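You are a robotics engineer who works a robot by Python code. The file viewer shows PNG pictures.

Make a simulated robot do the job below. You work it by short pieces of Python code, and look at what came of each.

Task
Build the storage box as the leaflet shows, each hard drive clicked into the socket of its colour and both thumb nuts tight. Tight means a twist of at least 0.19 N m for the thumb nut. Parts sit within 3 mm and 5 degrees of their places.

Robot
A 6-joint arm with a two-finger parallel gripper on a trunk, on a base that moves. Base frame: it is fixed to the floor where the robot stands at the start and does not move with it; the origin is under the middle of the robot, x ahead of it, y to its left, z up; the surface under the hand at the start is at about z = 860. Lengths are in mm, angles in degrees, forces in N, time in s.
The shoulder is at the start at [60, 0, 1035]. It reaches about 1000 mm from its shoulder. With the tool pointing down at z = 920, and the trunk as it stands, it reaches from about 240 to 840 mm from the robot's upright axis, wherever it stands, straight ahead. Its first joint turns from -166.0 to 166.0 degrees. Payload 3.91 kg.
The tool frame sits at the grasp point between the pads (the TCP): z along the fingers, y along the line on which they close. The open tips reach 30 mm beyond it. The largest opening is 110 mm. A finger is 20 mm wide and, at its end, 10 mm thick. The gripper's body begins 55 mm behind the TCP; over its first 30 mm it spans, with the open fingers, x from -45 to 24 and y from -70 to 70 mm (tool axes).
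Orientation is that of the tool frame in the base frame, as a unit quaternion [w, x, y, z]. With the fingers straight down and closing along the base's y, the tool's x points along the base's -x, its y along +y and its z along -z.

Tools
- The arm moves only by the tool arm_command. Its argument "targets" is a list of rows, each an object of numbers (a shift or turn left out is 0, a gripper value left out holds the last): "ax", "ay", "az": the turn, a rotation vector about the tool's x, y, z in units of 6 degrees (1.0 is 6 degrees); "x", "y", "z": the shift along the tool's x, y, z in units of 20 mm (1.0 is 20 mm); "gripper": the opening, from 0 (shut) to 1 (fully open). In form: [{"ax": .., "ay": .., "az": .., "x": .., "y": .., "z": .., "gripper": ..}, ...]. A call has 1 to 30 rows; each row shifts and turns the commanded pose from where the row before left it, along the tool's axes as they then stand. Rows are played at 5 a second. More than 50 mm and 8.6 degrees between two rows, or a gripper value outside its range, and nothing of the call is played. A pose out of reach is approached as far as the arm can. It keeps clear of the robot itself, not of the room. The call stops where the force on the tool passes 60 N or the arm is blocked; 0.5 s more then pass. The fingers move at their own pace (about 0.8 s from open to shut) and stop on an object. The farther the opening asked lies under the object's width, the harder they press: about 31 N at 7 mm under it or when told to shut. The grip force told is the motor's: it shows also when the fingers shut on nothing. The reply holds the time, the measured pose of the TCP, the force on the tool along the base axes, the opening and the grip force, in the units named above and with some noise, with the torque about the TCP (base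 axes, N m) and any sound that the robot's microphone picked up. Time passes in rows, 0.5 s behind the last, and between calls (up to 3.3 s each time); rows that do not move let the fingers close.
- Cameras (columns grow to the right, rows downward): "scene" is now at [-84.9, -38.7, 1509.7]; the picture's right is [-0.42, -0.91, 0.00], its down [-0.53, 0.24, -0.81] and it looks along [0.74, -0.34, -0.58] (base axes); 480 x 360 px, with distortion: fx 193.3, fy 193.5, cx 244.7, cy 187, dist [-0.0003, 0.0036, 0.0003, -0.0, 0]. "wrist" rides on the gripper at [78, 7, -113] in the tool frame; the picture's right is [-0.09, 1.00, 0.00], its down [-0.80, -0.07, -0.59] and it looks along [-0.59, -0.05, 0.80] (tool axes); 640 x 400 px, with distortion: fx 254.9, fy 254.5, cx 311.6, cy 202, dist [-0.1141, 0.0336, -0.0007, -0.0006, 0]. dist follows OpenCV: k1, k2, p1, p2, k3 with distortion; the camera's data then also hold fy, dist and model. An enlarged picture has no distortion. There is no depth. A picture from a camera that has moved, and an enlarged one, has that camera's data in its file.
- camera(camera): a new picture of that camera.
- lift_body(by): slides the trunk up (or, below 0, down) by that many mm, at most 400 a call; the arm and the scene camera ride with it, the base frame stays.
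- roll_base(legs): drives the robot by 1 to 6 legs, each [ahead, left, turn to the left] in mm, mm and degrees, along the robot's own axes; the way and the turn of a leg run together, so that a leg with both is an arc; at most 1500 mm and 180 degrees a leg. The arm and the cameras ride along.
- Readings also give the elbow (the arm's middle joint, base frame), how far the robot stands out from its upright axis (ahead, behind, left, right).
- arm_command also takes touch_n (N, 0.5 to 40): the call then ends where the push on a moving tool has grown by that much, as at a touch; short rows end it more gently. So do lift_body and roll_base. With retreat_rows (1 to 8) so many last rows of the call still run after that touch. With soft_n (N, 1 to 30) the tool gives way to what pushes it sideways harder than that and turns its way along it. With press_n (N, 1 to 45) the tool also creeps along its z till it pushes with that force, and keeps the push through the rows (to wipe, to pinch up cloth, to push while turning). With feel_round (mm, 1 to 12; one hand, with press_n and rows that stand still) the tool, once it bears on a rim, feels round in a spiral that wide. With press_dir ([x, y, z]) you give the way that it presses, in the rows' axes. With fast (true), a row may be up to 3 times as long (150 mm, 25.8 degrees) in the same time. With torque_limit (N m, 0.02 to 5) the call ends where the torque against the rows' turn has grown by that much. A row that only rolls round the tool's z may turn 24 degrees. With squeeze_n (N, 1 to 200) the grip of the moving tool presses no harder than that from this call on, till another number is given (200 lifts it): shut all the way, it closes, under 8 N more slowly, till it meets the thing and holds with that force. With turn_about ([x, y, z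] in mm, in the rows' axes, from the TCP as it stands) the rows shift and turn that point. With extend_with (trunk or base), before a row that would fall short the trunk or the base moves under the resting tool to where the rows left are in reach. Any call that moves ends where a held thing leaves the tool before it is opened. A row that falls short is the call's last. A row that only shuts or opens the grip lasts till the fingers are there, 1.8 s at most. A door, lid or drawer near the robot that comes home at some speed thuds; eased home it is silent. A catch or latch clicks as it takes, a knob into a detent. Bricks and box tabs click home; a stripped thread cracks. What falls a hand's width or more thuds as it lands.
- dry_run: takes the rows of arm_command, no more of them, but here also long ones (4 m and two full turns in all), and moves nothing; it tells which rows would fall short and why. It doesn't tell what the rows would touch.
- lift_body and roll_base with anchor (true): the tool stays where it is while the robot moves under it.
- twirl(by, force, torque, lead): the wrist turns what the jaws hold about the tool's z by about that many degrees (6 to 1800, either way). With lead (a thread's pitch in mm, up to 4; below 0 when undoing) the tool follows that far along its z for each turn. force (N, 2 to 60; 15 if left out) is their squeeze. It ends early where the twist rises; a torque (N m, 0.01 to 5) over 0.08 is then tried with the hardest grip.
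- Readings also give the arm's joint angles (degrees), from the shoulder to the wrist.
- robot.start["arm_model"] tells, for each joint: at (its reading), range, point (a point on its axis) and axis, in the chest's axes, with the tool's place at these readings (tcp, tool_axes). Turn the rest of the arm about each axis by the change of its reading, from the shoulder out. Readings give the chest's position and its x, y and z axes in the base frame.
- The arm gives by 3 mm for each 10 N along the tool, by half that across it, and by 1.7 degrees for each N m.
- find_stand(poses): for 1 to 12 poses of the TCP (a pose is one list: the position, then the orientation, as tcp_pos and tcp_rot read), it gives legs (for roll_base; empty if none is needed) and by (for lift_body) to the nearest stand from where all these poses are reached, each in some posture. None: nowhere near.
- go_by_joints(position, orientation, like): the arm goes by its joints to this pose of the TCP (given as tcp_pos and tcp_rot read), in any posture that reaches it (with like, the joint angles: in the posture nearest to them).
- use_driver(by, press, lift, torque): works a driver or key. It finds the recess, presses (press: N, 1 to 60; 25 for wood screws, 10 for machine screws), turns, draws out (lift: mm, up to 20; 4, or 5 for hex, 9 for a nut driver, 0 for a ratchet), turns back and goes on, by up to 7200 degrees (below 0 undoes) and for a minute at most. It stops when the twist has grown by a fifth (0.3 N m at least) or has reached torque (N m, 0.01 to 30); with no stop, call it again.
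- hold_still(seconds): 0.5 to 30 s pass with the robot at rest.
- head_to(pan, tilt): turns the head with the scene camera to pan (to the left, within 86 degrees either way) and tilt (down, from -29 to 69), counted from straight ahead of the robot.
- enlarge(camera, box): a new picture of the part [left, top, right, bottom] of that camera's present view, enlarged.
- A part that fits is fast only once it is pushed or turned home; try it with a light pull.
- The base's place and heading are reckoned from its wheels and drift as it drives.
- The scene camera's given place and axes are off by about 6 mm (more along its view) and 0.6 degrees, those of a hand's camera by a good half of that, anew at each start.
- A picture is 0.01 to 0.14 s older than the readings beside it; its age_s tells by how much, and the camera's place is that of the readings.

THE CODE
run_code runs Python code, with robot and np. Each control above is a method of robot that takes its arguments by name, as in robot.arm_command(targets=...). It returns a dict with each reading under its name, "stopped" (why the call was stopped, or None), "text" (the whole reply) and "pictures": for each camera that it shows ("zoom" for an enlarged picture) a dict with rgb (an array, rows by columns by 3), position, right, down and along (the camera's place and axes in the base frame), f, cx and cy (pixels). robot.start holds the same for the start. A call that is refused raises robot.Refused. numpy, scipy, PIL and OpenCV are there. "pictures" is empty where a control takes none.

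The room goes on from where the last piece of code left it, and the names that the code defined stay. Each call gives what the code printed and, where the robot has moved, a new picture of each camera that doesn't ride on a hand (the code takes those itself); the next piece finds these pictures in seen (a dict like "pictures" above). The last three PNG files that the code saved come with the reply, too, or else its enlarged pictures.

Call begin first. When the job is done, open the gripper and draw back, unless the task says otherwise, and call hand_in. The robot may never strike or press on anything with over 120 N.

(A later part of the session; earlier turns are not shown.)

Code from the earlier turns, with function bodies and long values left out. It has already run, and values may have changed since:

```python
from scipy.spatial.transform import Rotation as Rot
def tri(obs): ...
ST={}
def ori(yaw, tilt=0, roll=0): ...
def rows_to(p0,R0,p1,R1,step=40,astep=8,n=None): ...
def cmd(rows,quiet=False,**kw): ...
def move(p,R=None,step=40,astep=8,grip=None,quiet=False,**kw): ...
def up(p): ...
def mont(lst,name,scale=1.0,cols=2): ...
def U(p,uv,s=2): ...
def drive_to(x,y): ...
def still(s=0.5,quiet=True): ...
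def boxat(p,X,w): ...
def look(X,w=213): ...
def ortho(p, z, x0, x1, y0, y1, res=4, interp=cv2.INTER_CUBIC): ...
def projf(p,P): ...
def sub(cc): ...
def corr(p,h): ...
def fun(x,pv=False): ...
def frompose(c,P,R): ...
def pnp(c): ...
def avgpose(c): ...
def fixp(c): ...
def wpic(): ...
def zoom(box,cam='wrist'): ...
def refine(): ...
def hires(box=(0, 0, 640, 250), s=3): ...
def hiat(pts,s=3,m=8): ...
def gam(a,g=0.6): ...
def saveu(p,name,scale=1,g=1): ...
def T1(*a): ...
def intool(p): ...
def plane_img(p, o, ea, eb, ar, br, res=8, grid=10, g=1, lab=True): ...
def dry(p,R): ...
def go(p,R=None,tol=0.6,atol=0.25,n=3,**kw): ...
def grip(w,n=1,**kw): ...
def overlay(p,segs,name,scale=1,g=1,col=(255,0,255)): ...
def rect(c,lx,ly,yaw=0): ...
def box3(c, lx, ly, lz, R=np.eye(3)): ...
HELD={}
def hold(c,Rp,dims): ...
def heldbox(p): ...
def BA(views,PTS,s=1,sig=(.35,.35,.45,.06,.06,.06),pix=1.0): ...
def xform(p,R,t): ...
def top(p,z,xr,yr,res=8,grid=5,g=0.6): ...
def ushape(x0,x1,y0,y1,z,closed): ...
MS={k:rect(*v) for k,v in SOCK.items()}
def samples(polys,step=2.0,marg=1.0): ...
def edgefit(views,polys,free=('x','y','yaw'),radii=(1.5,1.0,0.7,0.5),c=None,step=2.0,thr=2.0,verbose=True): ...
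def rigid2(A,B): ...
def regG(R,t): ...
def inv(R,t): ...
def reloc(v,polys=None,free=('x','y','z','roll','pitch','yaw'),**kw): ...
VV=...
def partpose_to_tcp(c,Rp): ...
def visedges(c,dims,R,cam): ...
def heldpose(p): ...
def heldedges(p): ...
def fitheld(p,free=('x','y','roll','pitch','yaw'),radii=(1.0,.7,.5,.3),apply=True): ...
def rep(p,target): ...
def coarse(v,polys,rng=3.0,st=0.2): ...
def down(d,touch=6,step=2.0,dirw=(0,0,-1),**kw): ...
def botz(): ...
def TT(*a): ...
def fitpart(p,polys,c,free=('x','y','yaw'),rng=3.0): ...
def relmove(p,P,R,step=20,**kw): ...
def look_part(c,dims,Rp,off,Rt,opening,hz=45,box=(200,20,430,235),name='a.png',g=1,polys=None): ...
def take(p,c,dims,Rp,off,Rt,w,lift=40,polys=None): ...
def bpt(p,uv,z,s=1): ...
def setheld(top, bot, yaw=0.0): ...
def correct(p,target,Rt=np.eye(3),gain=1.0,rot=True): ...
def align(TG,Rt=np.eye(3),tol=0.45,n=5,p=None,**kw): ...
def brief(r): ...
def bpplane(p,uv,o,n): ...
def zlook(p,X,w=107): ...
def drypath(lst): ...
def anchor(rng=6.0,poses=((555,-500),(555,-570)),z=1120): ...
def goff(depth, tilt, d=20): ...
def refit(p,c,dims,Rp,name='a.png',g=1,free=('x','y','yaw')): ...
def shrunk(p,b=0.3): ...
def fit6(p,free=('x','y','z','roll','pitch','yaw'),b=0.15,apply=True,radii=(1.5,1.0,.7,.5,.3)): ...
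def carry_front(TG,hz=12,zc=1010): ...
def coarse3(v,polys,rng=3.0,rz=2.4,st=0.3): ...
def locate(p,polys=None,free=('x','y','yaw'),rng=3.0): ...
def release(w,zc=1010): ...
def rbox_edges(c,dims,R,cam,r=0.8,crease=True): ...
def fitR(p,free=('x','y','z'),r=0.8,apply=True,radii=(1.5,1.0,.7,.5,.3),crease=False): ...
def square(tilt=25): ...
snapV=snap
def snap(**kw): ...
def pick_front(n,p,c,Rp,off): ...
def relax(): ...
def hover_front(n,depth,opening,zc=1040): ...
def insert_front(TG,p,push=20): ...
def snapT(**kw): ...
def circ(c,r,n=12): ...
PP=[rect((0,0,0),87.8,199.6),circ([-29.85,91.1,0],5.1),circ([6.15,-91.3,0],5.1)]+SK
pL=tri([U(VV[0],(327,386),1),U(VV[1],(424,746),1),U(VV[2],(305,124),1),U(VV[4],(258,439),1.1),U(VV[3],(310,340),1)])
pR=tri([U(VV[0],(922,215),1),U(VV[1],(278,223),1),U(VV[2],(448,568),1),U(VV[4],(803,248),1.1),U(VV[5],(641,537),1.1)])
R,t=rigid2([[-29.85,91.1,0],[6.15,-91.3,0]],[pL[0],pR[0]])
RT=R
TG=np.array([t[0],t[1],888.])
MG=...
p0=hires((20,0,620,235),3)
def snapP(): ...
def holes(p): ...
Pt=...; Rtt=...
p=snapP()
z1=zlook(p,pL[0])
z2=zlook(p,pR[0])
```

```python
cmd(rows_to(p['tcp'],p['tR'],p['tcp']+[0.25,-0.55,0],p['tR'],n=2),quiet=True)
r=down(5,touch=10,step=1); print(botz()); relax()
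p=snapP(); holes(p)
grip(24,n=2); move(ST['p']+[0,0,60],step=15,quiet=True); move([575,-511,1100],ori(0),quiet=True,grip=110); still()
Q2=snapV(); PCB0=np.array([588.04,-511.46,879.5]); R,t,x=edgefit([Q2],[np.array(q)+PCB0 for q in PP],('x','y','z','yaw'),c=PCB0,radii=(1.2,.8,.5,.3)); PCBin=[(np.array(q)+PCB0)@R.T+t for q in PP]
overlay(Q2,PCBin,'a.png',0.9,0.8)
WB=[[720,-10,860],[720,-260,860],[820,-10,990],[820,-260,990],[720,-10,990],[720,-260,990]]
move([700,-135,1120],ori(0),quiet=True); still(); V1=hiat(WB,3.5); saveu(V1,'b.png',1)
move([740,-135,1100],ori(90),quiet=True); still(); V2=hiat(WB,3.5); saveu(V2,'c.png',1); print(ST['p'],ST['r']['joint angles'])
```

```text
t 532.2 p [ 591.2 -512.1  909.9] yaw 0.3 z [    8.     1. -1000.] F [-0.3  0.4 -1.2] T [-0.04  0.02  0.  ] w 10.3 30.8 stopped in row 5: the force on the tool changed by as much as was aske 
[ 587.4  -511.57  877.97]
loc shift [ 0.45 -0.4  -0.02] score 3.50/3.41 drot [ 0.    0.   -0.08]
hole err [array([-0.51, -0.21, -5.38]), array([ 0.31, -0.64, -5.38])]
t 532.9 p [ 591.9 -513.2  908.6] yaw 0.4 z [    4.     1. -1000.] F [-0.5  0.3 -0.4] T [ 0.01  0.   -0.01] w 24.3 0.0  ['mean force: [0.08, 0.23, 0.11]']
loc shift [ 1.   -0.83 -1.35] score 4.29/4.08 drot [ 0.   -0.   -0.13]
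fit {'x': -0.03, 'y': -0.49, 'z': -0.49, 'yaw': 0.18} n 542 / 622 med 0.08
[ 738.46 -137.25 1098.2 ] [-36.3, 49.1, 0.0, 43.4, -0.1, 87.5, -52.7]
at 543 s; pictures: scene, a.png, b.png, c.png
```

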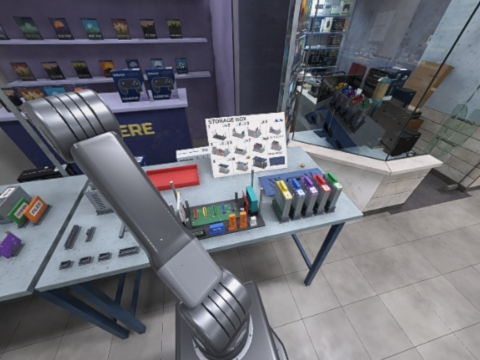

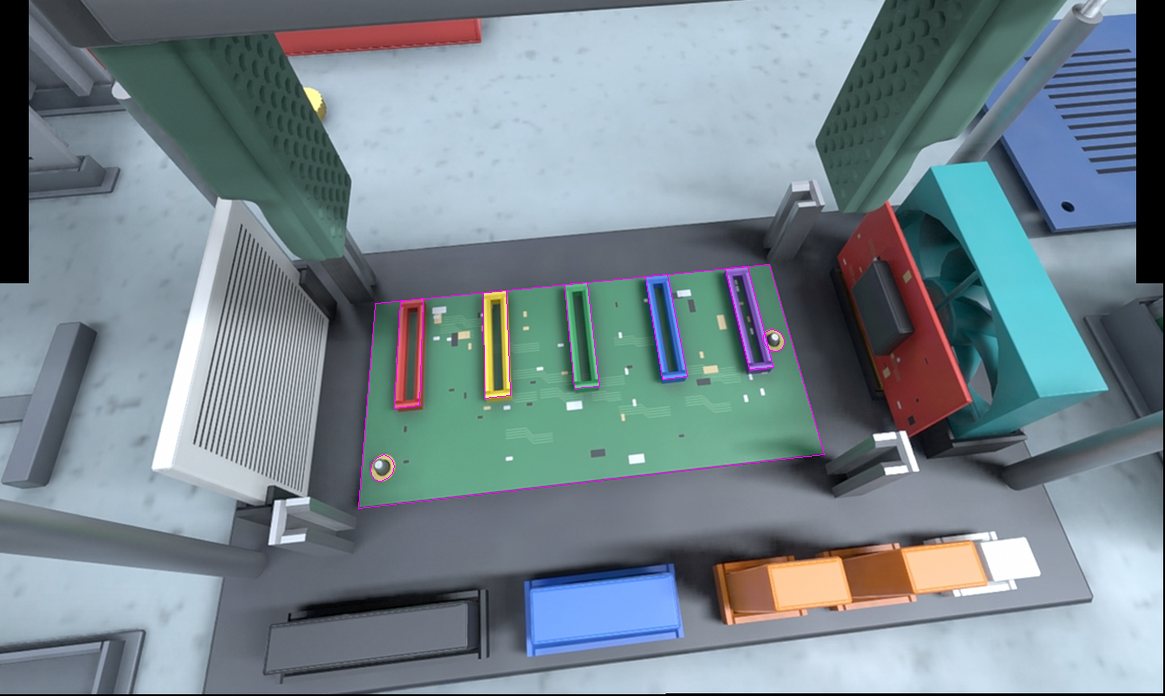

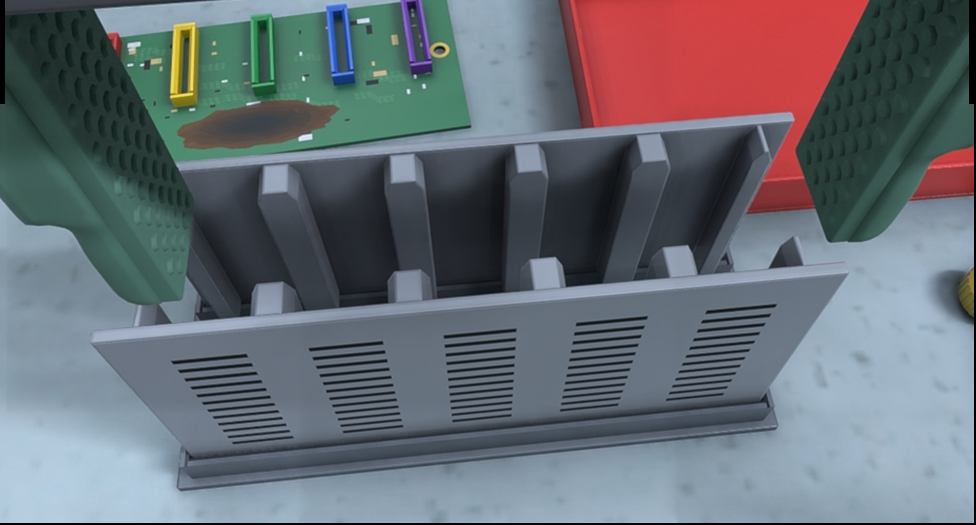

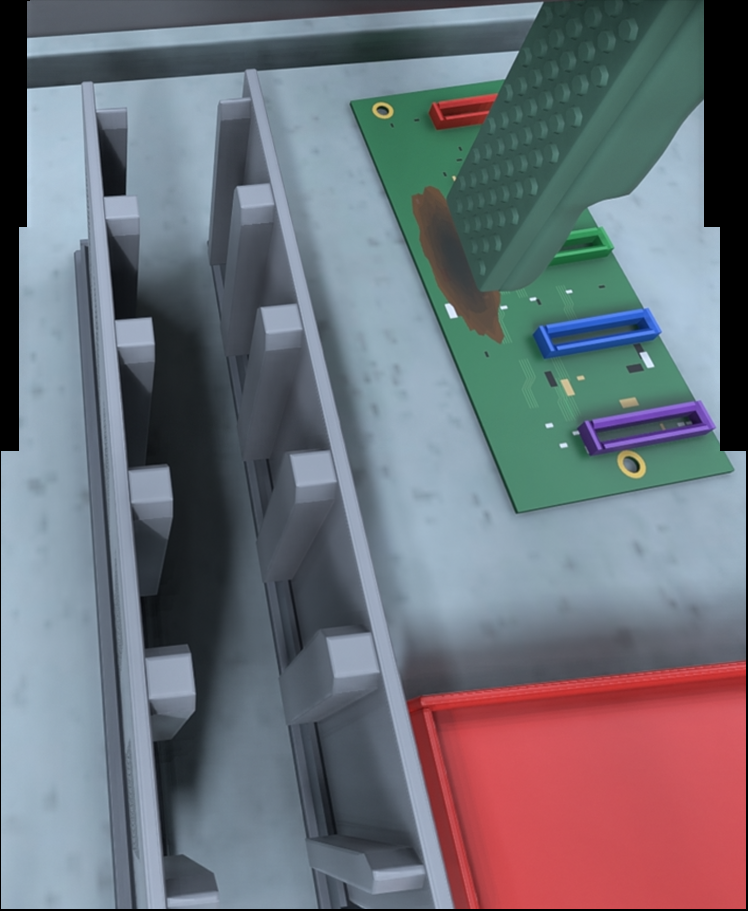

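```python
TT(V1,(92,342),1,V2,(82,83),1); TT(V1,(93,332),1,V2,(92,82),1)
TT(V1,(401,270),1,V2,(152,318),1); TT(V1,(420,269),1,V2,(153,330),1)
TT(V1,(393,163),1,V2,(260,308),1); TT(V1,(415,161),1,V2,(262,320),1)
mont([top(V1,984,(715,790),(-10,-255),6,5,0.9),top(V2,984,(715,790),(-10,-255),6,5,0.9)],'a.png',1,1)
```

```text
[727.6 -22.8 989.3] [[-1.2, -1.2], [-0.8, 1.2]]
[730.9 -22.3 988.7] [[-1.0, -1.0], [-0.7, 1.0]]
[ 741.1 -108.8  990.2] [[0.1, 0.1], [0.1, -0.1]]
[ 740.4 -113.9  992.6] [[1.8, 1.8], [1.7, -2.3]]
[ 771.  -109.9  997.5] [[-6.2, -6.0], [-5.3, 8.4]]
[ 769.5 -116.1 1001.6] [[-3.8, -3.7], [-3.4, 5.2]]
at 543 s; pictures: a.png
```

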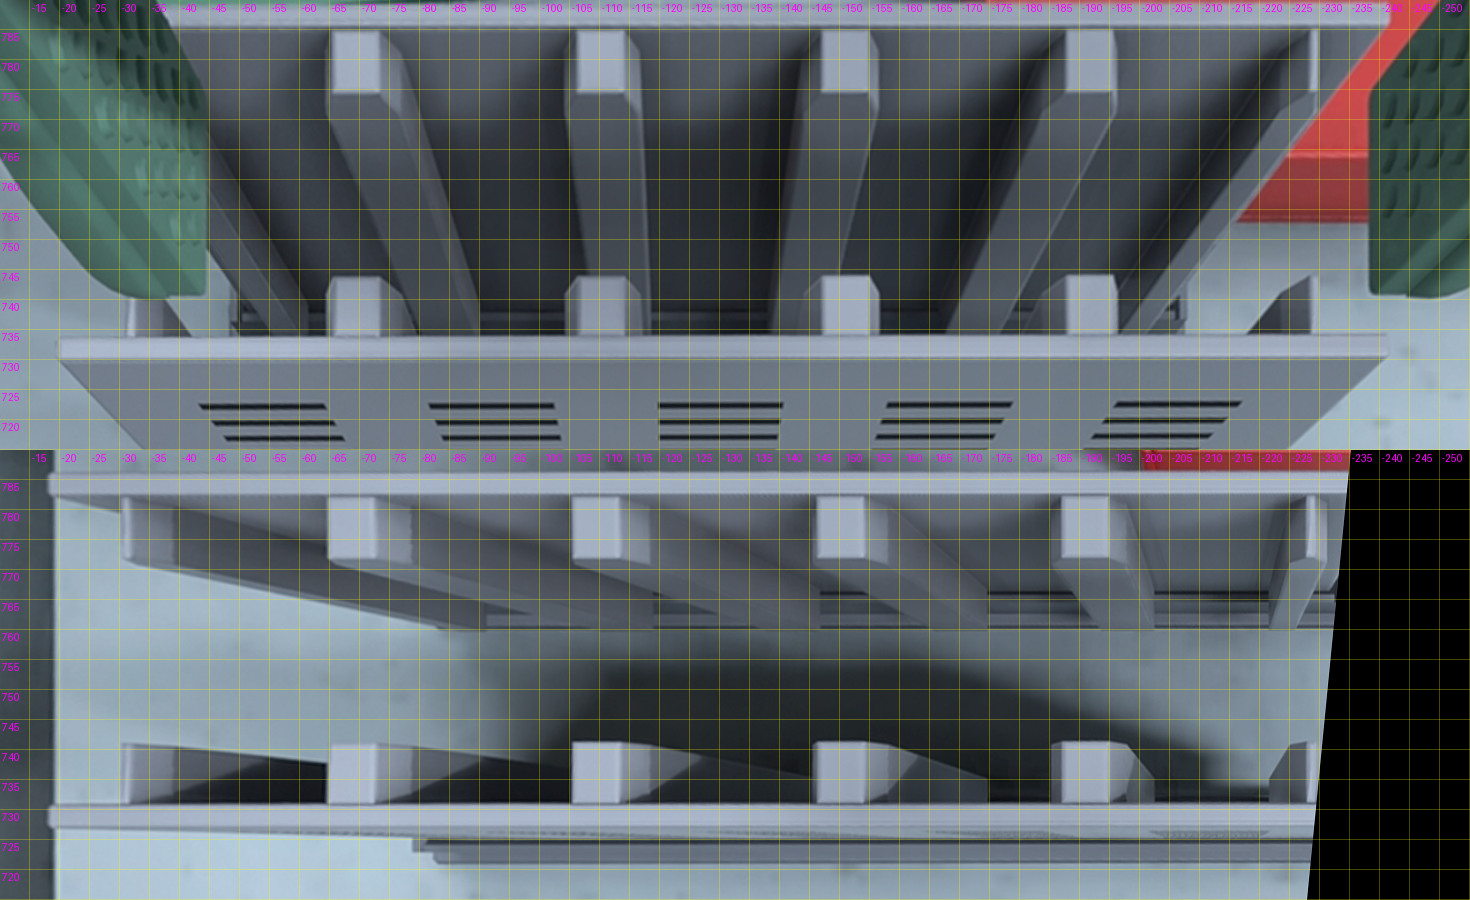

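```python
def wallpolys(s,L=217.6,t=3.6):
    return [rect((0,0,0),t,L)]+[[[s*t/2,y-4,0],[s*(t/2+10),y-4,0],[s*(t/2+10),y+4,0],[s*t/2,y+4,0]] for y in (-60,-20,20,60)]
WC={}
for n,s,c0 in (('f',1,[729.4,-131,989]),('b',-1,[783,-131,989])):
    R,t,x=edgefit([V1,V2],[np.array(q)+c0 for q in wallpolys(s)],('x','y','z','yaw'),c=c0,radii=(2,1.5,1,.7,.5,.3)); WC[n]=(np.array(c0)+x[:3],R); print(WC[n][0])
allp=[np.array(q)@WC[n][1].T+WC[n][0] for n,s in (('f',1),('b',-1)) for q in wallpolys(s)]
overlay(V1,allp,'b.png',1.5); overlay(V2,allp,'c.png',1.3)
dry(WC['b'][0]+[0,0,45],ori(90))
```

```text
fit {'x': -0.18, 'y': -0.7, 'z': 2.18, 'yaw': 0.06} n 443 / 552 med 0.06
[ 729.22 -131.7   991.18]
fit {'x': -0.36, 'y': -0.54, 'z': 2.56, 'yaw': 0.06} n 408 / 552 med 0.06
[ 782.64 -131.54  991.56]
every row is in reach
at 543 s; pictures: scene, b.png, c.png
```

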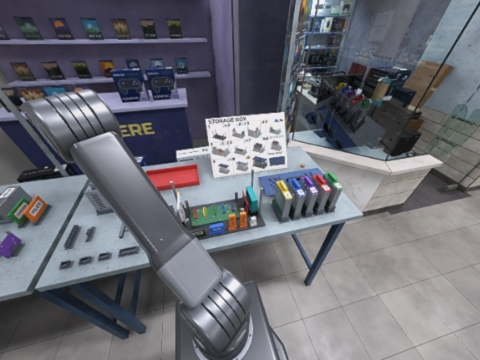

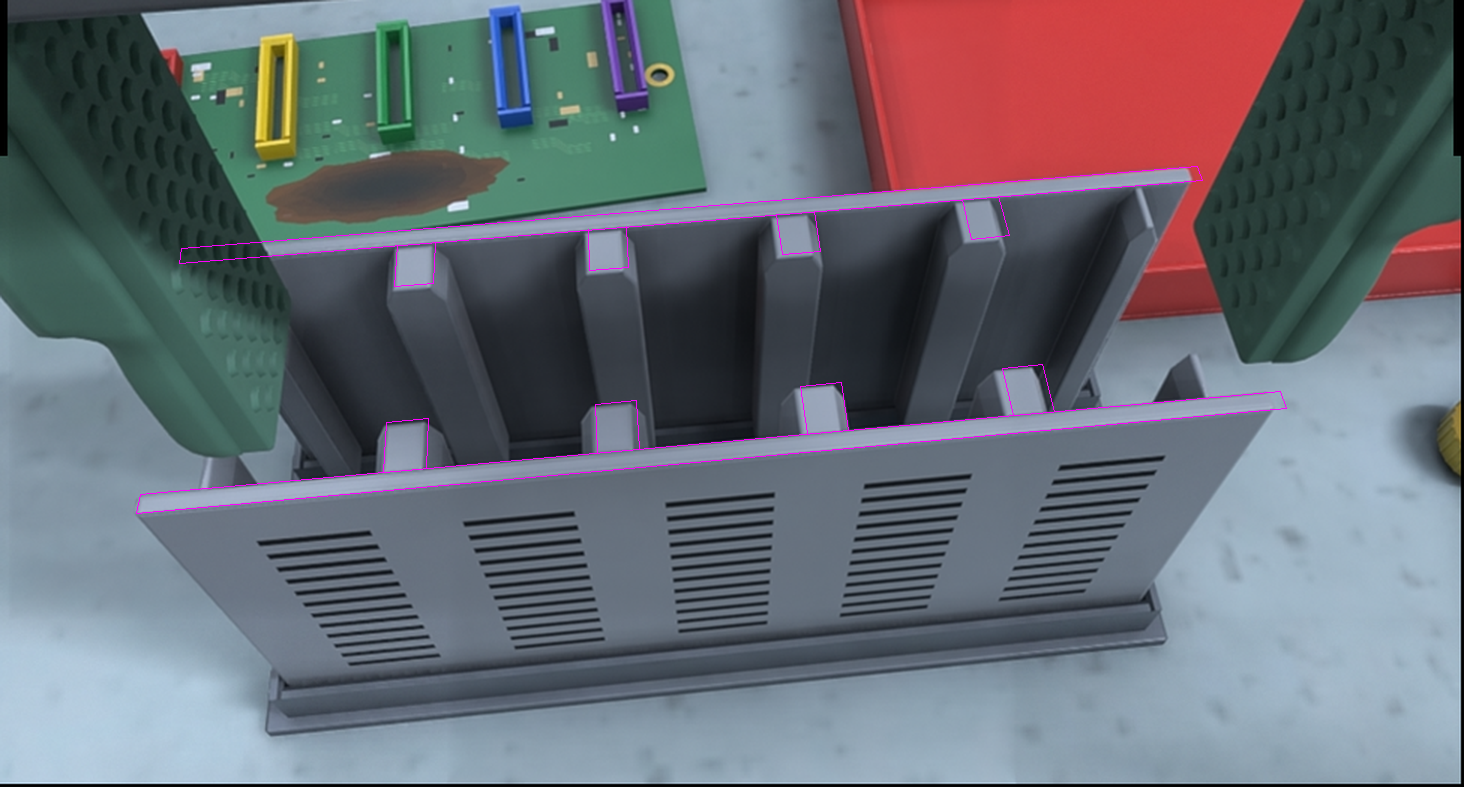

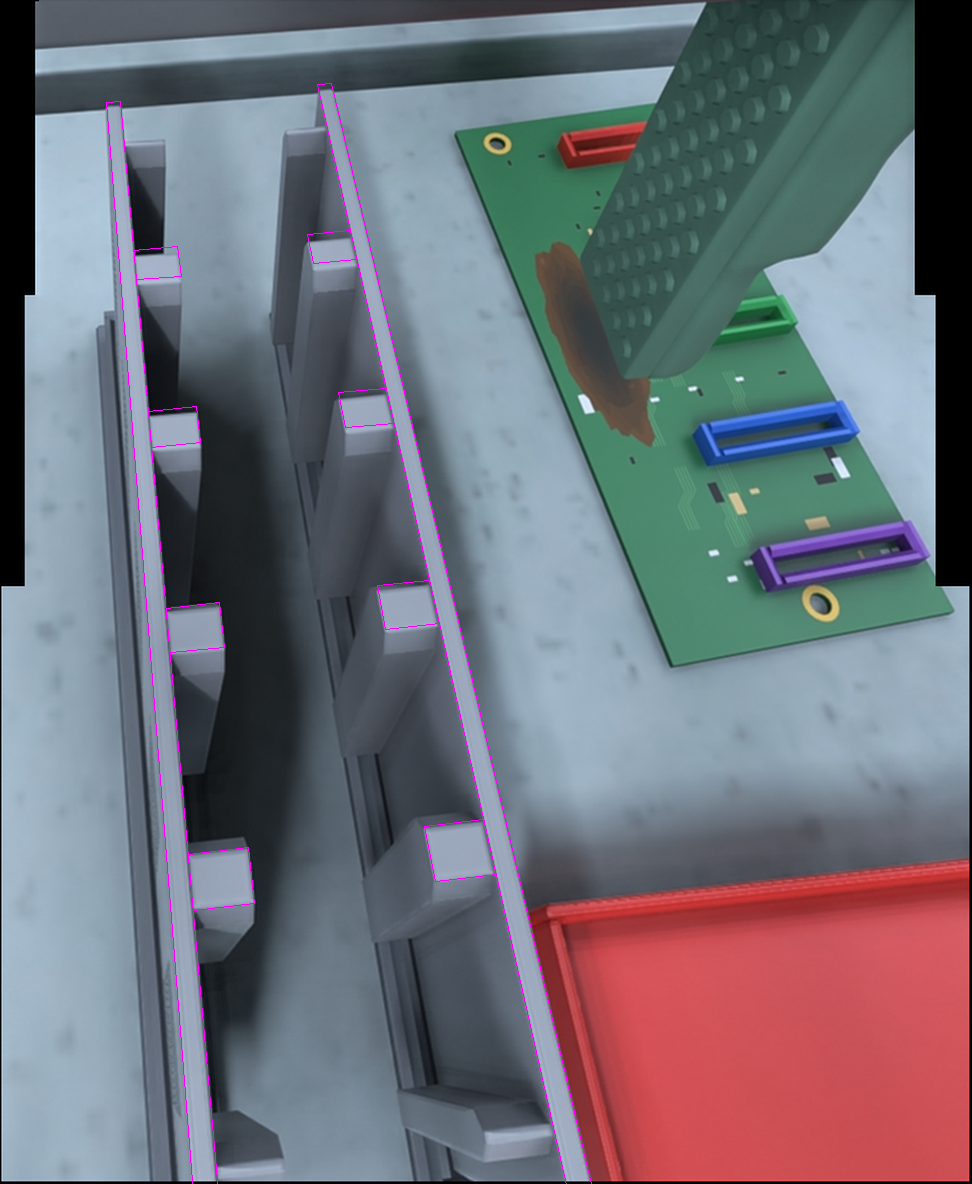

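```python
def wallpolys(s,L=217.2,t=3.6):
    return [rect((0,0,0),t,L)]+[[[s*t/2,y-3.9,-1],[s*(t/2+10.1),y-3.9,-1],[s*(t/2+10.1),y+3.9,-1],[s*t/2,y+3.9,-1]] for y in (-60,-20,20,60)]
WD=(3.6,217.2,125.5)
p,c,Rp=look_part([783,-130.8,989.3],WD,np.eye(3),(0,0,3),ori(90),22,hz=42,box=(200,0,430,235),polys=wallpolys(-1))
```

```text
t 546.0 p [ 783.8 -131.8 1035.2] yaw 89.9 z [   -6.    -1. -1000.] F [0.8 0.4 0.1] T [-0.03  0.02  0.02] w 21.6 0.0  
fit {'x': -0.07, 'y': 0.08, 'yaw': -0.12} n 270 / 360 med 0.07
coarse [ 0.8 -0.2  0. ] 4.72 4.21
part [ 783.73 -130.92  989.3 ] [ 0.    0.   -0.12]
at 546 s; pictures: scene, a.png
```

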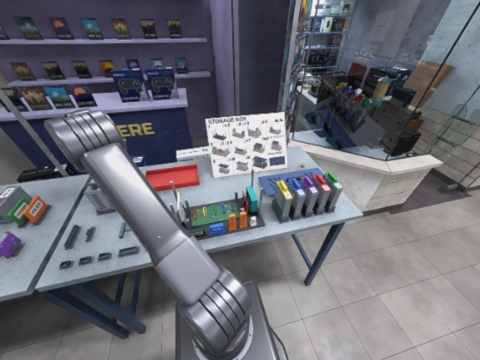

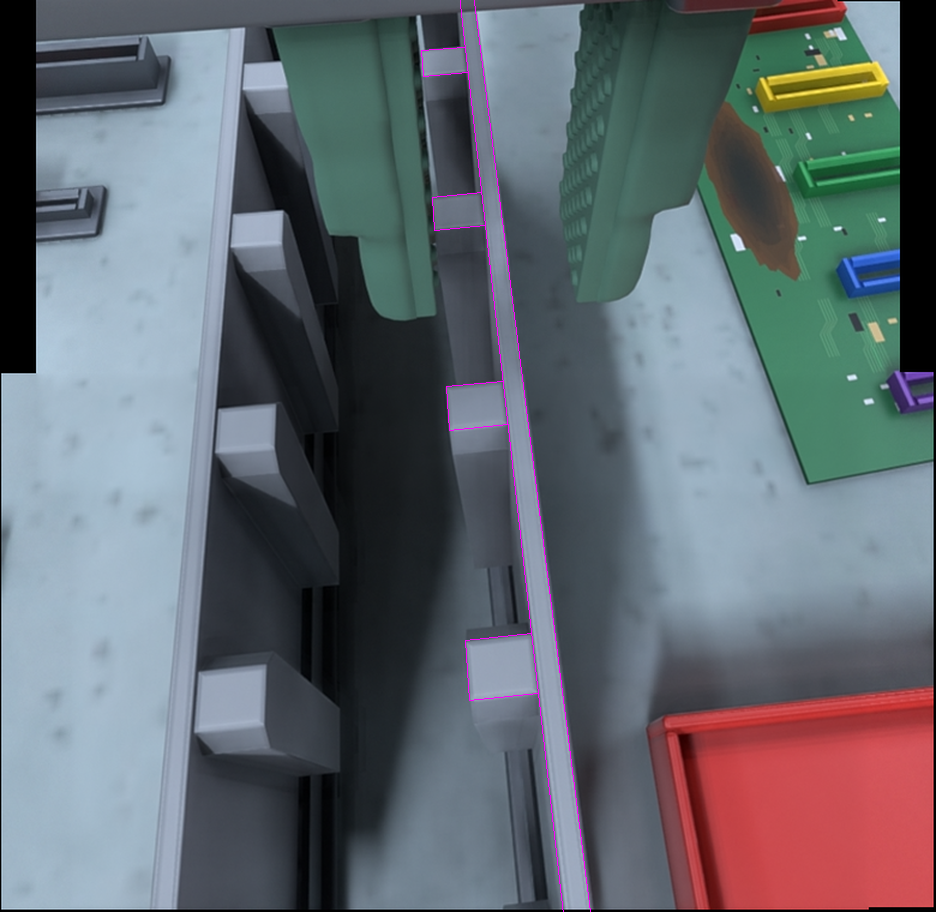

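```python
take(p,c,WD,Rp,(0,0,3),ori(90),4,lift=40,polys=wallpolys(-1)); still(quiet=False)
drypath([([783,-131,1135],ori(90)),([700,-200,1190],ori(90)),([641,-511,1190],ori(90))])
PH=hires((240,0,400,235),5); 
bot=lambda s,H:[[[s*1.8,-108,-H],[s*1.8,108,-H]]]
fitheld(PH,('x','y','yaw')); overlay(PH,heldedges(PH)+[np.array(q)@heldpose(PH)[1].T+heldpose(PH)[0] for q in bot(-1,125.5)],'a.png',1,0.7); print(HELD['c'],np.degrees(Rot.from_matrix(HELD['R']@ori(90)).as_rotvec()))
```

```text
t 548.3 p [ 783.3 -130.8  992.2] yaw 89.8 z [    5.     4. -1000.] F [-1.3 -1.  -0.3] T [-0.01 -0.02  0.01] w 21.6 0.1  
t 549.9 p [ 784.9 -130.8  992. ] yaw 90.1 z [   10.     3. -1000.] F [ 2.3 -0.3  0.1] T [-0.03 -0.34  0.05] w 3.9 30.7  ['mean force: [1.51, -0.33, 0.03]']
held [0.41 1.5  2.25]
t 552.4 p [ 783.7 -130.6 1031.6] yaw 89.9 z [    4.     2. -1000.] F [ 1.  -0.5 -1. ] T [ 0.   -0.01 -0.04] w 3.3 30.9  
t 552.9 p [ 783.6 -130.4 1031.9] yaw 89.9 z [    4.     2. -1000.] F [ 0.6 -0.4 -1.7] T [ 0.04 -0.01 -0.03] w 3.3 30.8  ['mean force: [0.09, -0.18, -1.75]']
every row is in reach
fit {'x': 0.87, 'y': 0.57, 'yaw': 0.34} n 161 / 360 med 0.09
[-0.16  0.63  2.25] [-0.61  0.13 -0.12]
at 553 s; pictures: scene, a.png
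```

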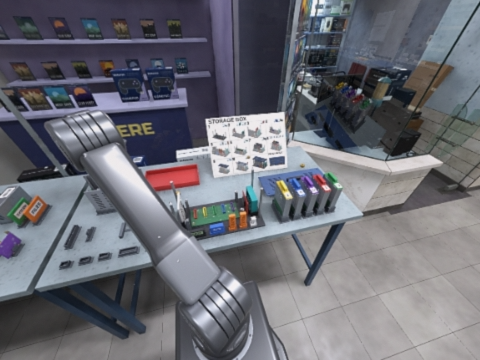

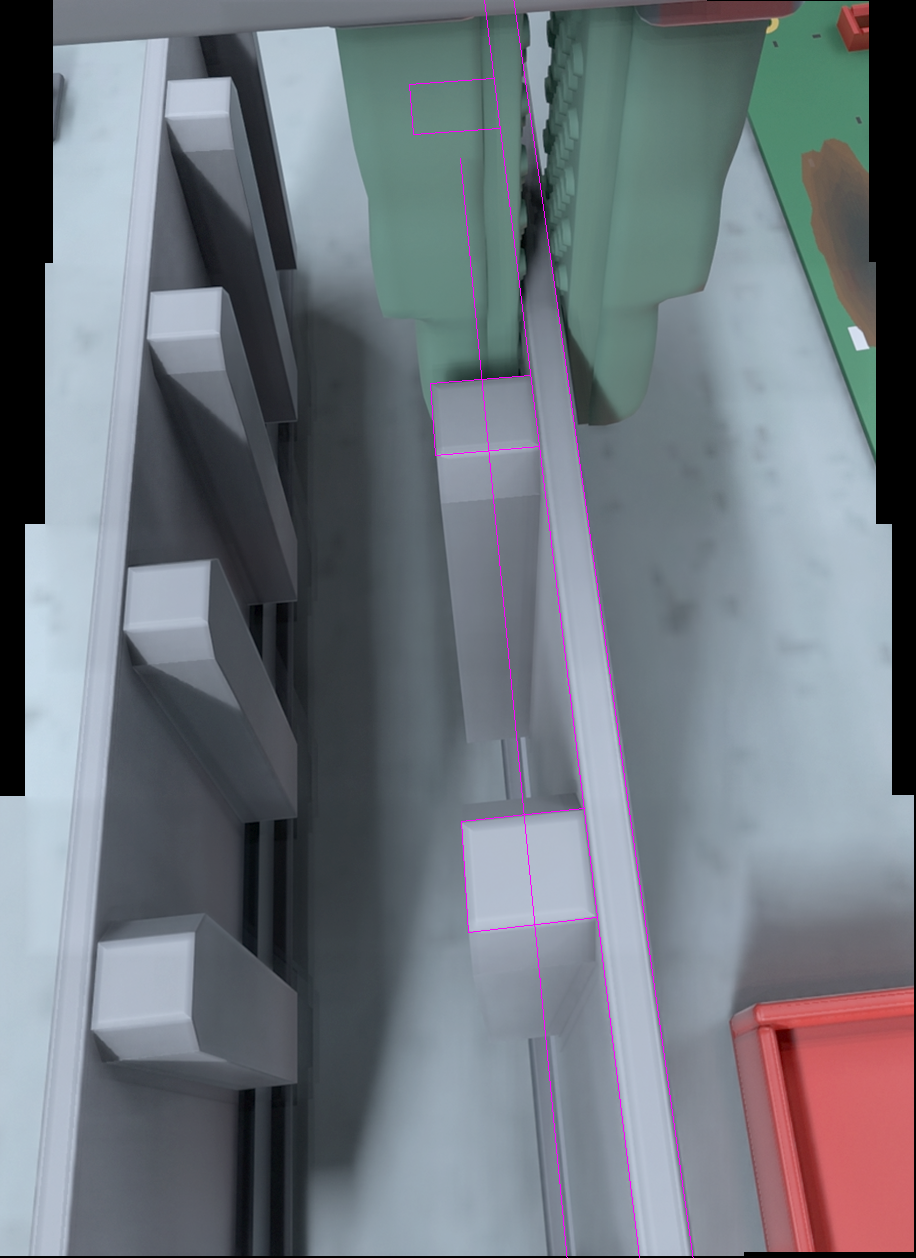

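```python
def wallheld(PH,s):
    HELD['R']=ori(90).T; HELD['polys']=wallpolys(s)+([[[-1.8,-95,-125.5],[-1.8,-72,-125.5]],[[-1.8,-50,-125.5],[-1.8,-32,-125.5]]] if s<0 else [[[-1.8,-95,-125.5],[-1.8,-10,-125.5]]])
    fitheld(PH,('x','y','pitch','yaw'),radii=(.8,.6,.4,.3)); print(HELD['c'],np.degrees(Rot.from_matrix(HELD['R']@ori(90)).as_rotvec())); overlay(PH,heldedges(PH),'b.png',0.9,0.7)
wallheld(PH,-1)
move([783,-131,1140],ori(90),quiet=True,step=25); move([700,-200,1190],ori(90),quiet=True,step=25); move([641.5,-511.6,1190],ori(90),quiet=True,step=25)
MS.update({'pcb%d'%i:q for i,q in enumerate(PCBin)})
TG=np.array([641.52,-511.63,939.5])
go(*partpose_to_tcp(TG+[0,0,125.5+8],np.eye(3)),step=20)
p=snapV(box=(100,0,480,235)); rep(p,TG); overlay(p,list(MS.values())+heldedges(p),'a.png',1.1,0.8)
```

```text
fit {'x': 0.3, 'y': -0.01, 'pitch': 0.29, 'yaw': -0.12} n 180 / 387 med 0.06
[-0.15  0.32  2.25] [-0.29  0.    0.12]
t 561.2 p [ 642.1 -511.7 1075. ] yaw 89.9 z [    3.    -2. -1000.] F [ 0.  -0.  -1.5] T [-0.   -0.02  0.02] w 3.3 30.7  
loc shift [-0.02 -1.08 -0.4 ] score 3.91/3.75 drot [-0.    0.   -0.18]
bottom [ 641.62 -512.83  946.74] err [ 0.1 -1.2] rot [-0.15  0.12 -0.36]
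at 561 s; pictures: scene, b.png, a.png
```

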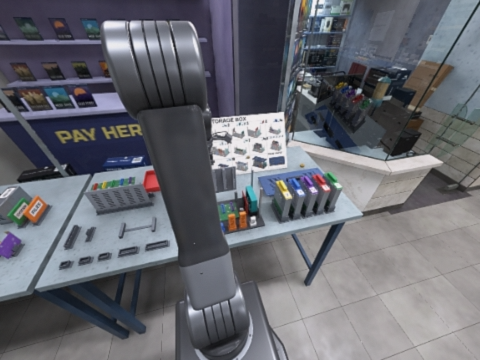

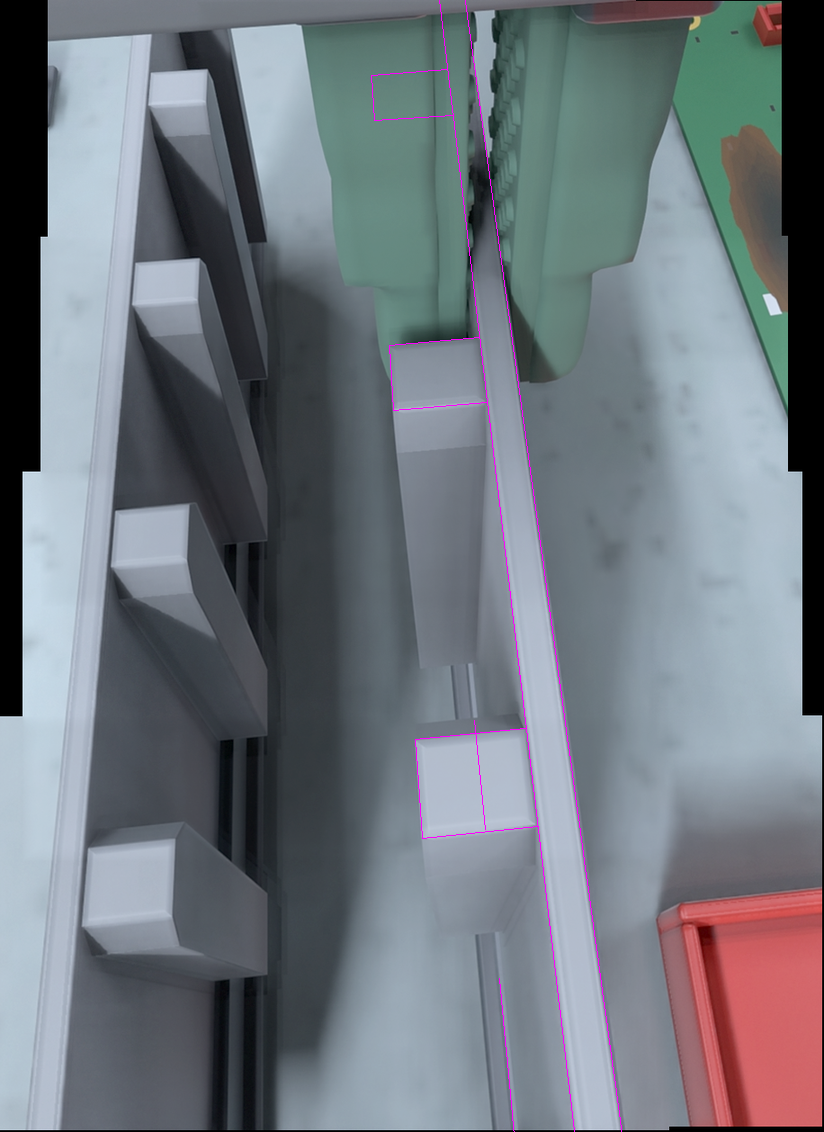

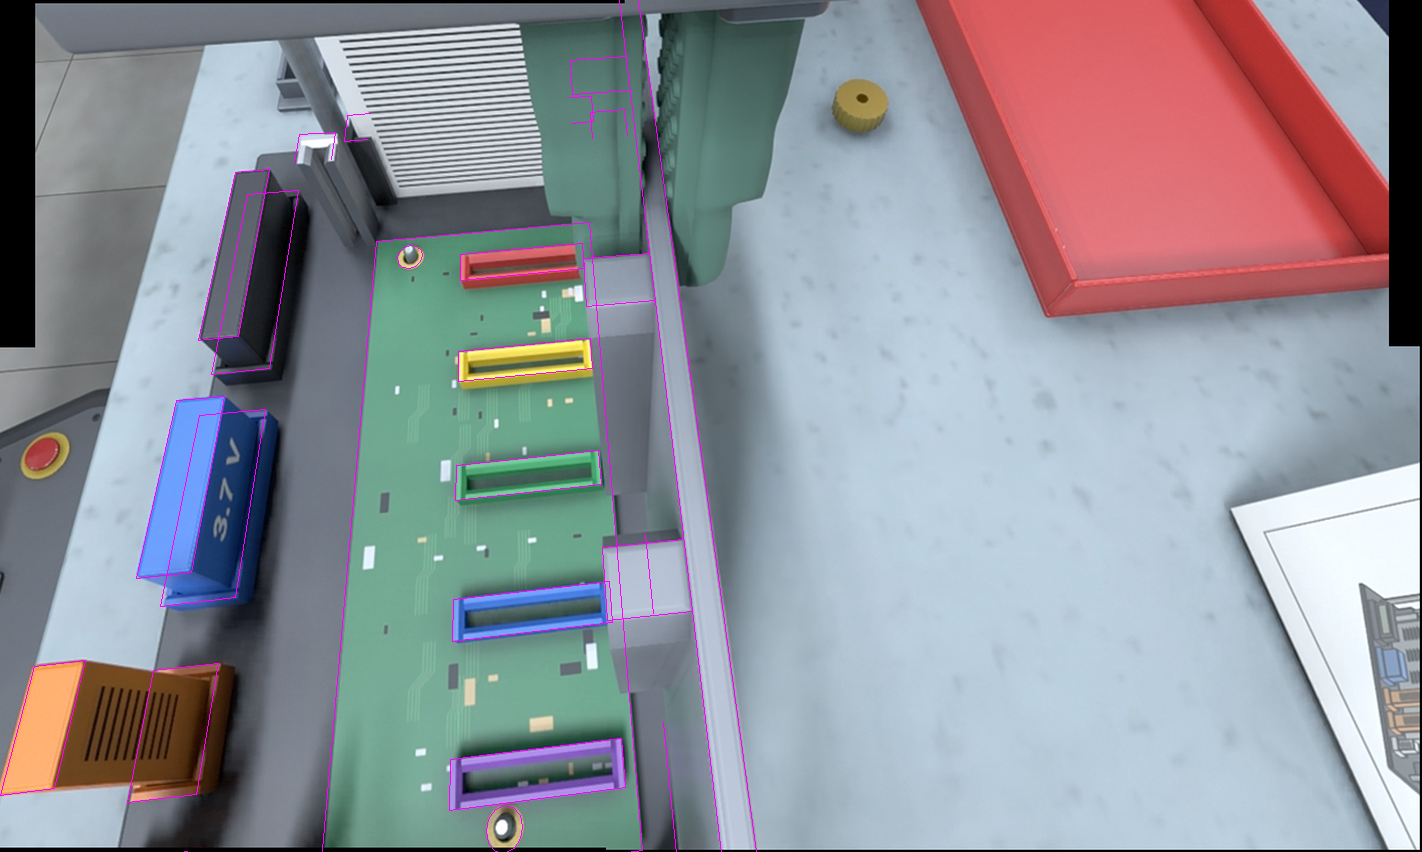

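```python
def align2(TG,p,snapf,Rt=np.eye(3),tol=0.5,ytol=0.25,n=5):
    for i in range(n):
        c,R=heldpose(p); b=c-R[:,2]*HELD['dims'][2]; rv=np.degrees(Rot.from_matrix(Rt@R.T).as_rotvec()); g=1.0 if i==0 else 0.8
        rv=np.where(np.abs(rv)>[0.4,0.4,ytol*0.7],rv*g,0); dR=Rot.from_rotvec(np.radians(rv)).as_matrix()
        d=np.array(TG)-b; d[:2]*=g
        Pt=b+d+dR@(p['tcp']-b); cmd(rows_to(p['tcp'],p['tR'],Pt,dR@p['tR'],step=5),quiet=True)
        p=snapf(); b,R=rep(p,TG); rv=np.degrees(Rot.from_matrix(Rt@R.T).as_rotvec())
        if np.abs(b[:2]-TG[:2]).max()<tol and abs(b[2]-TG[2])<1.5 and abs(rv[2])<ytol and np.abs(rv[:2]).max()<0.55: break
    return p
sW=lambda: snapV(box=(100,0,480,235))
p=align2(TG,p,sW)
r=down(18,touch=5,step=1.5); print(botz())
if not r['stopped']:
    r=down(56,touch=8,step=2); print(botz())
p=sW(); rep(p,TG); overlay(p,list(MS.values())+heldedges(p),'a.png',1.0,0.8)
```

```text
loc shift [ 0.29 -0.25 -1.31] score 3.75/3.60 drot [-0.   -0.   -0.19]
bottom [ 640.42 -511.25  939.95] err [-1.1   0.38] rot [-0.21  0.15  0.14]
loc shift [ 1.75 -0.57 -1.54] score 3.86/3.67 drot [ 0.    0.   -0.21]
bottom [ 641.85 -511.7   939.39] err [ 0.33 -0.07] rot [-0.15  0.16  0.13]
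t 565.5 p [ 641.3 -511.6 1049.2] yaw 90.5 z [    3.    -2. -1000.] F [ 0.9 -0.2 -1.6] T [0.   0.03 0.  ] w 3.4 30.6  
[ 640.89 -511.25  921.76]
t 571.6 p [ 641.3 -511.1 1000.2] yaw 90.5 z [    2.     3. -1000.] F [-0.6 -0.1 -0.1] T [ 0.03  0.08 -0.12] w 3.4 30.7 stopped in row 28: the force on the tool changed by as much as was ask 
[ 641.1  -510.99  872.51]
loc shift [ 0.25  0.08 -1.22] score 3.64/3.47 drot [-0.    0.   -0.24]
bottom [ 641.56 -511.15  871.33] err [0.04 0.48] rot [0.11 0.09 0.21]
at 572 s; pictures: scene, a.png
```

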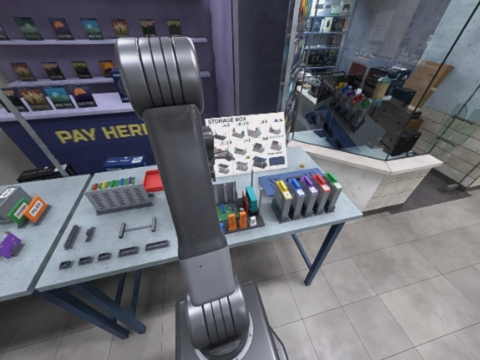

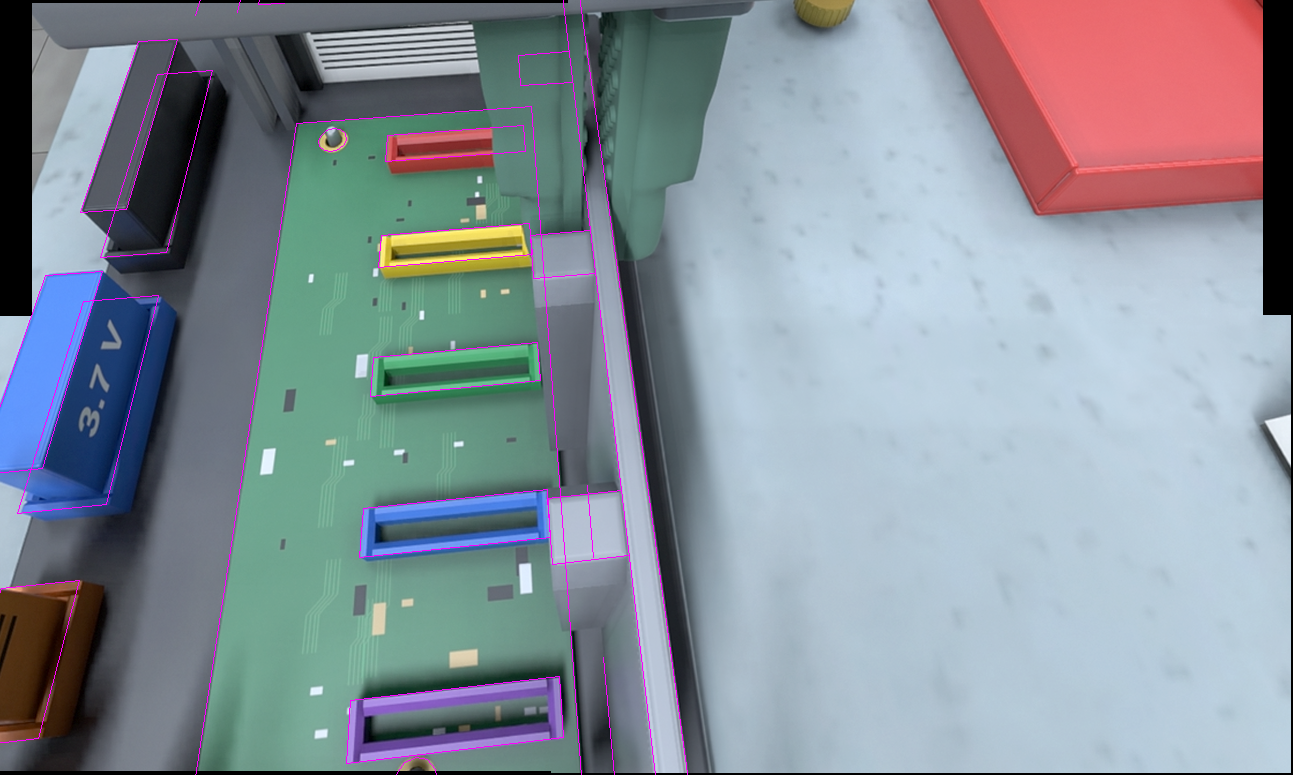

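```python
r=down(8,touch=15,step=1); print(botz()); relax()
grip(18,n=2); down(40,touch=6,step=5,dirw=(0,0,1)); move([641,-511,1110],ori(90),quiet=True); move([729,-131,1100],ori(90),quiet=True,grip=22)
p,c,Rp=look_part([729.6,-130.8,989.3],WD,np.eye(3),(0,0,3),ori(90),22,hz=42,box=(200,0,430,235),polys=wallpolys(1))
```

```text
t 573.6 p [ 642.3 -511.4  999.7] yaw 90.5 z [    3.     0. -1000.] F [-3.1 -0.7  0.3] T [-0.06  0.14 -0.24] w 3.4 31.1 stopped in row 7: the force on the tool changed by as much as was aske 
[ 641.25 -510.9   871.67]
t 574.3 p [ 642.5 -511.9  999.6] yaw 90.5 z [    3.     0. -1000.] F [ 0.  -0.1  0.4] T [-0.02 -0.01  0.02] w 18.7 0.2  ['mean force: [-0.88, 0.04, 0.04]']
t 576.3 p [ 641.2 -511.8 1040.5] yaw 90.5 z [    4.     2. -1000.] F [-0.5 -0.4  0.1] T [-0.01 -0.   -0.01] w 18.7 0.1  
t 582.3 p [ 729.8 -130.3 1034.2] yaw 89.9 z [    0.    -0. -1000.] F [ 0.8 -0.5 -0.1] T [0.   0.02 0.01] w 21.7 0.0  
fit {'x': 0.1, 'y': -0.04, 'yaw': 0.01} n 265 / 360 med 0.05
coarse [0.  1.2 0. ] 4.09 3.7
part [ 729.7  -129.64  989.3 ] [0.   0.   0.01]
at 582 s; pictures: scene, a.png
```

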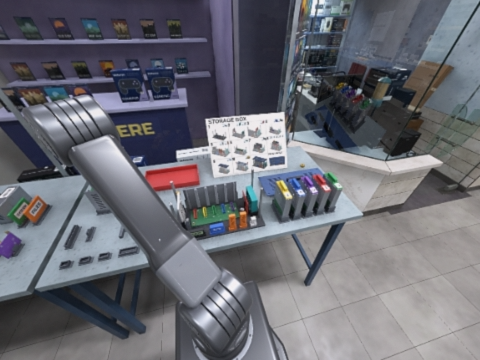

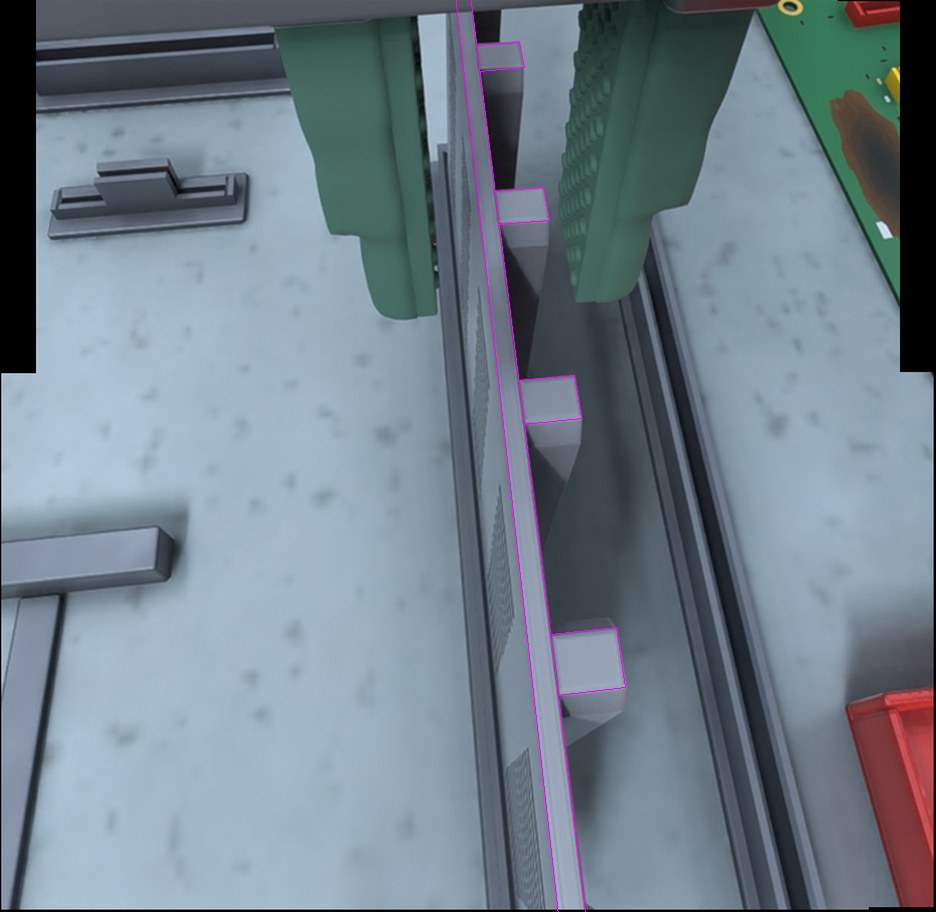

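```python
take(p,c,WD,Rp,(0,0,3),ori(90),4,lift=40,polys=wallpolys(1)); still(quiet=False)
HELD['c'][1]=0.3
move([729,-131,1140],ori(90),quiet=True,step=25); move([640,-220,1190],ori(90),quiet=True,step=25); move([534.7,-511.6,1190],ori(90),quiet=True,step=25); still()
PH=hires((240,0,400,235),5); HELD['R']=ori(90).T; HELD['polys']=wallpolys(1); 
d,s1,s2=coarse(PH,heldedges(PH),1.6); print(d); HELD['c']=HELD['c']+PH['tR'].T@d
wallheld(PH,1)
TG=np.array([534.66,-511.63,939.5])
go(*partpose_to_tcp(TG+[0,0,125.5+8],np.eye(3)),step=20)
p=snapV(box=(140,0,520,235)); rep(p,TG); overlay(p,list(MS.values())+heldedges(p),'a.png',1.1,0.8)
```

```text
t 584.4 p [ 728.3 -130.4  991.1] yaw 90.2 z [   -8.     3. -1000.] F [ 1.   0.2 -0.7] T [ 0.01  0.03 -0.  ] w 21.7 0.1  
t 585.7 p [ 727.9 -130.4  991. ] yaw 90.2 z [  -10.     3. -1000.] F [-0.5 -0.7 -0.1] T [-0.02  0.13 -0.07] w 3.6 31.5  ['mean force: [-0.53, 0.23, 0.27]']
held [-0.42 -1.55  1.79]
t 588.0 p [ 728.8 -130.8 1031.3] yaw 90.4 z [   -6.     2. -1000.] F [ 1.   0.1 -1.5] T [ 0.01  0.   -0.01] w 3.5 30.9  
t 588.5 p [ 728.8 -130.9 1030.8] yaw 90.4 z [   -6.     2. -1000.] F [-0.   0.4 -1.2] T [-0.02  0.03 -0.01] w 3.5 30.6  ['mean force: [-0.26, 0.21, -1.32]']
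[-0. -1.  0.]
fit {'x': 0.05, 'y': 0.05, 'pitch': 0.11, 'yaw': -0.14} n 222 / 416 med 0.06
[0.53 0.25 1.79] [-0.11 -0.    0.14]
t 599.1 p [ 534.6 -511.2 1074.9] yaw 90.5 z [    4.     1. -1000.] F [-0.2  0.  -1.1] T [ 0.02 -0.01 -0.  ] w 3.5 31.1  
loc shift [ 0.65 -0.16 -1.47] score 3.83/3.60 drot [-0.    0.   -0.06]
bottom [ 535.51 -511.88  946.02] err [ 0.85 -0.25] rot [ 0.04 -0.12  0.24]
at 599 s; pictures: scene, b.png, a.png
```

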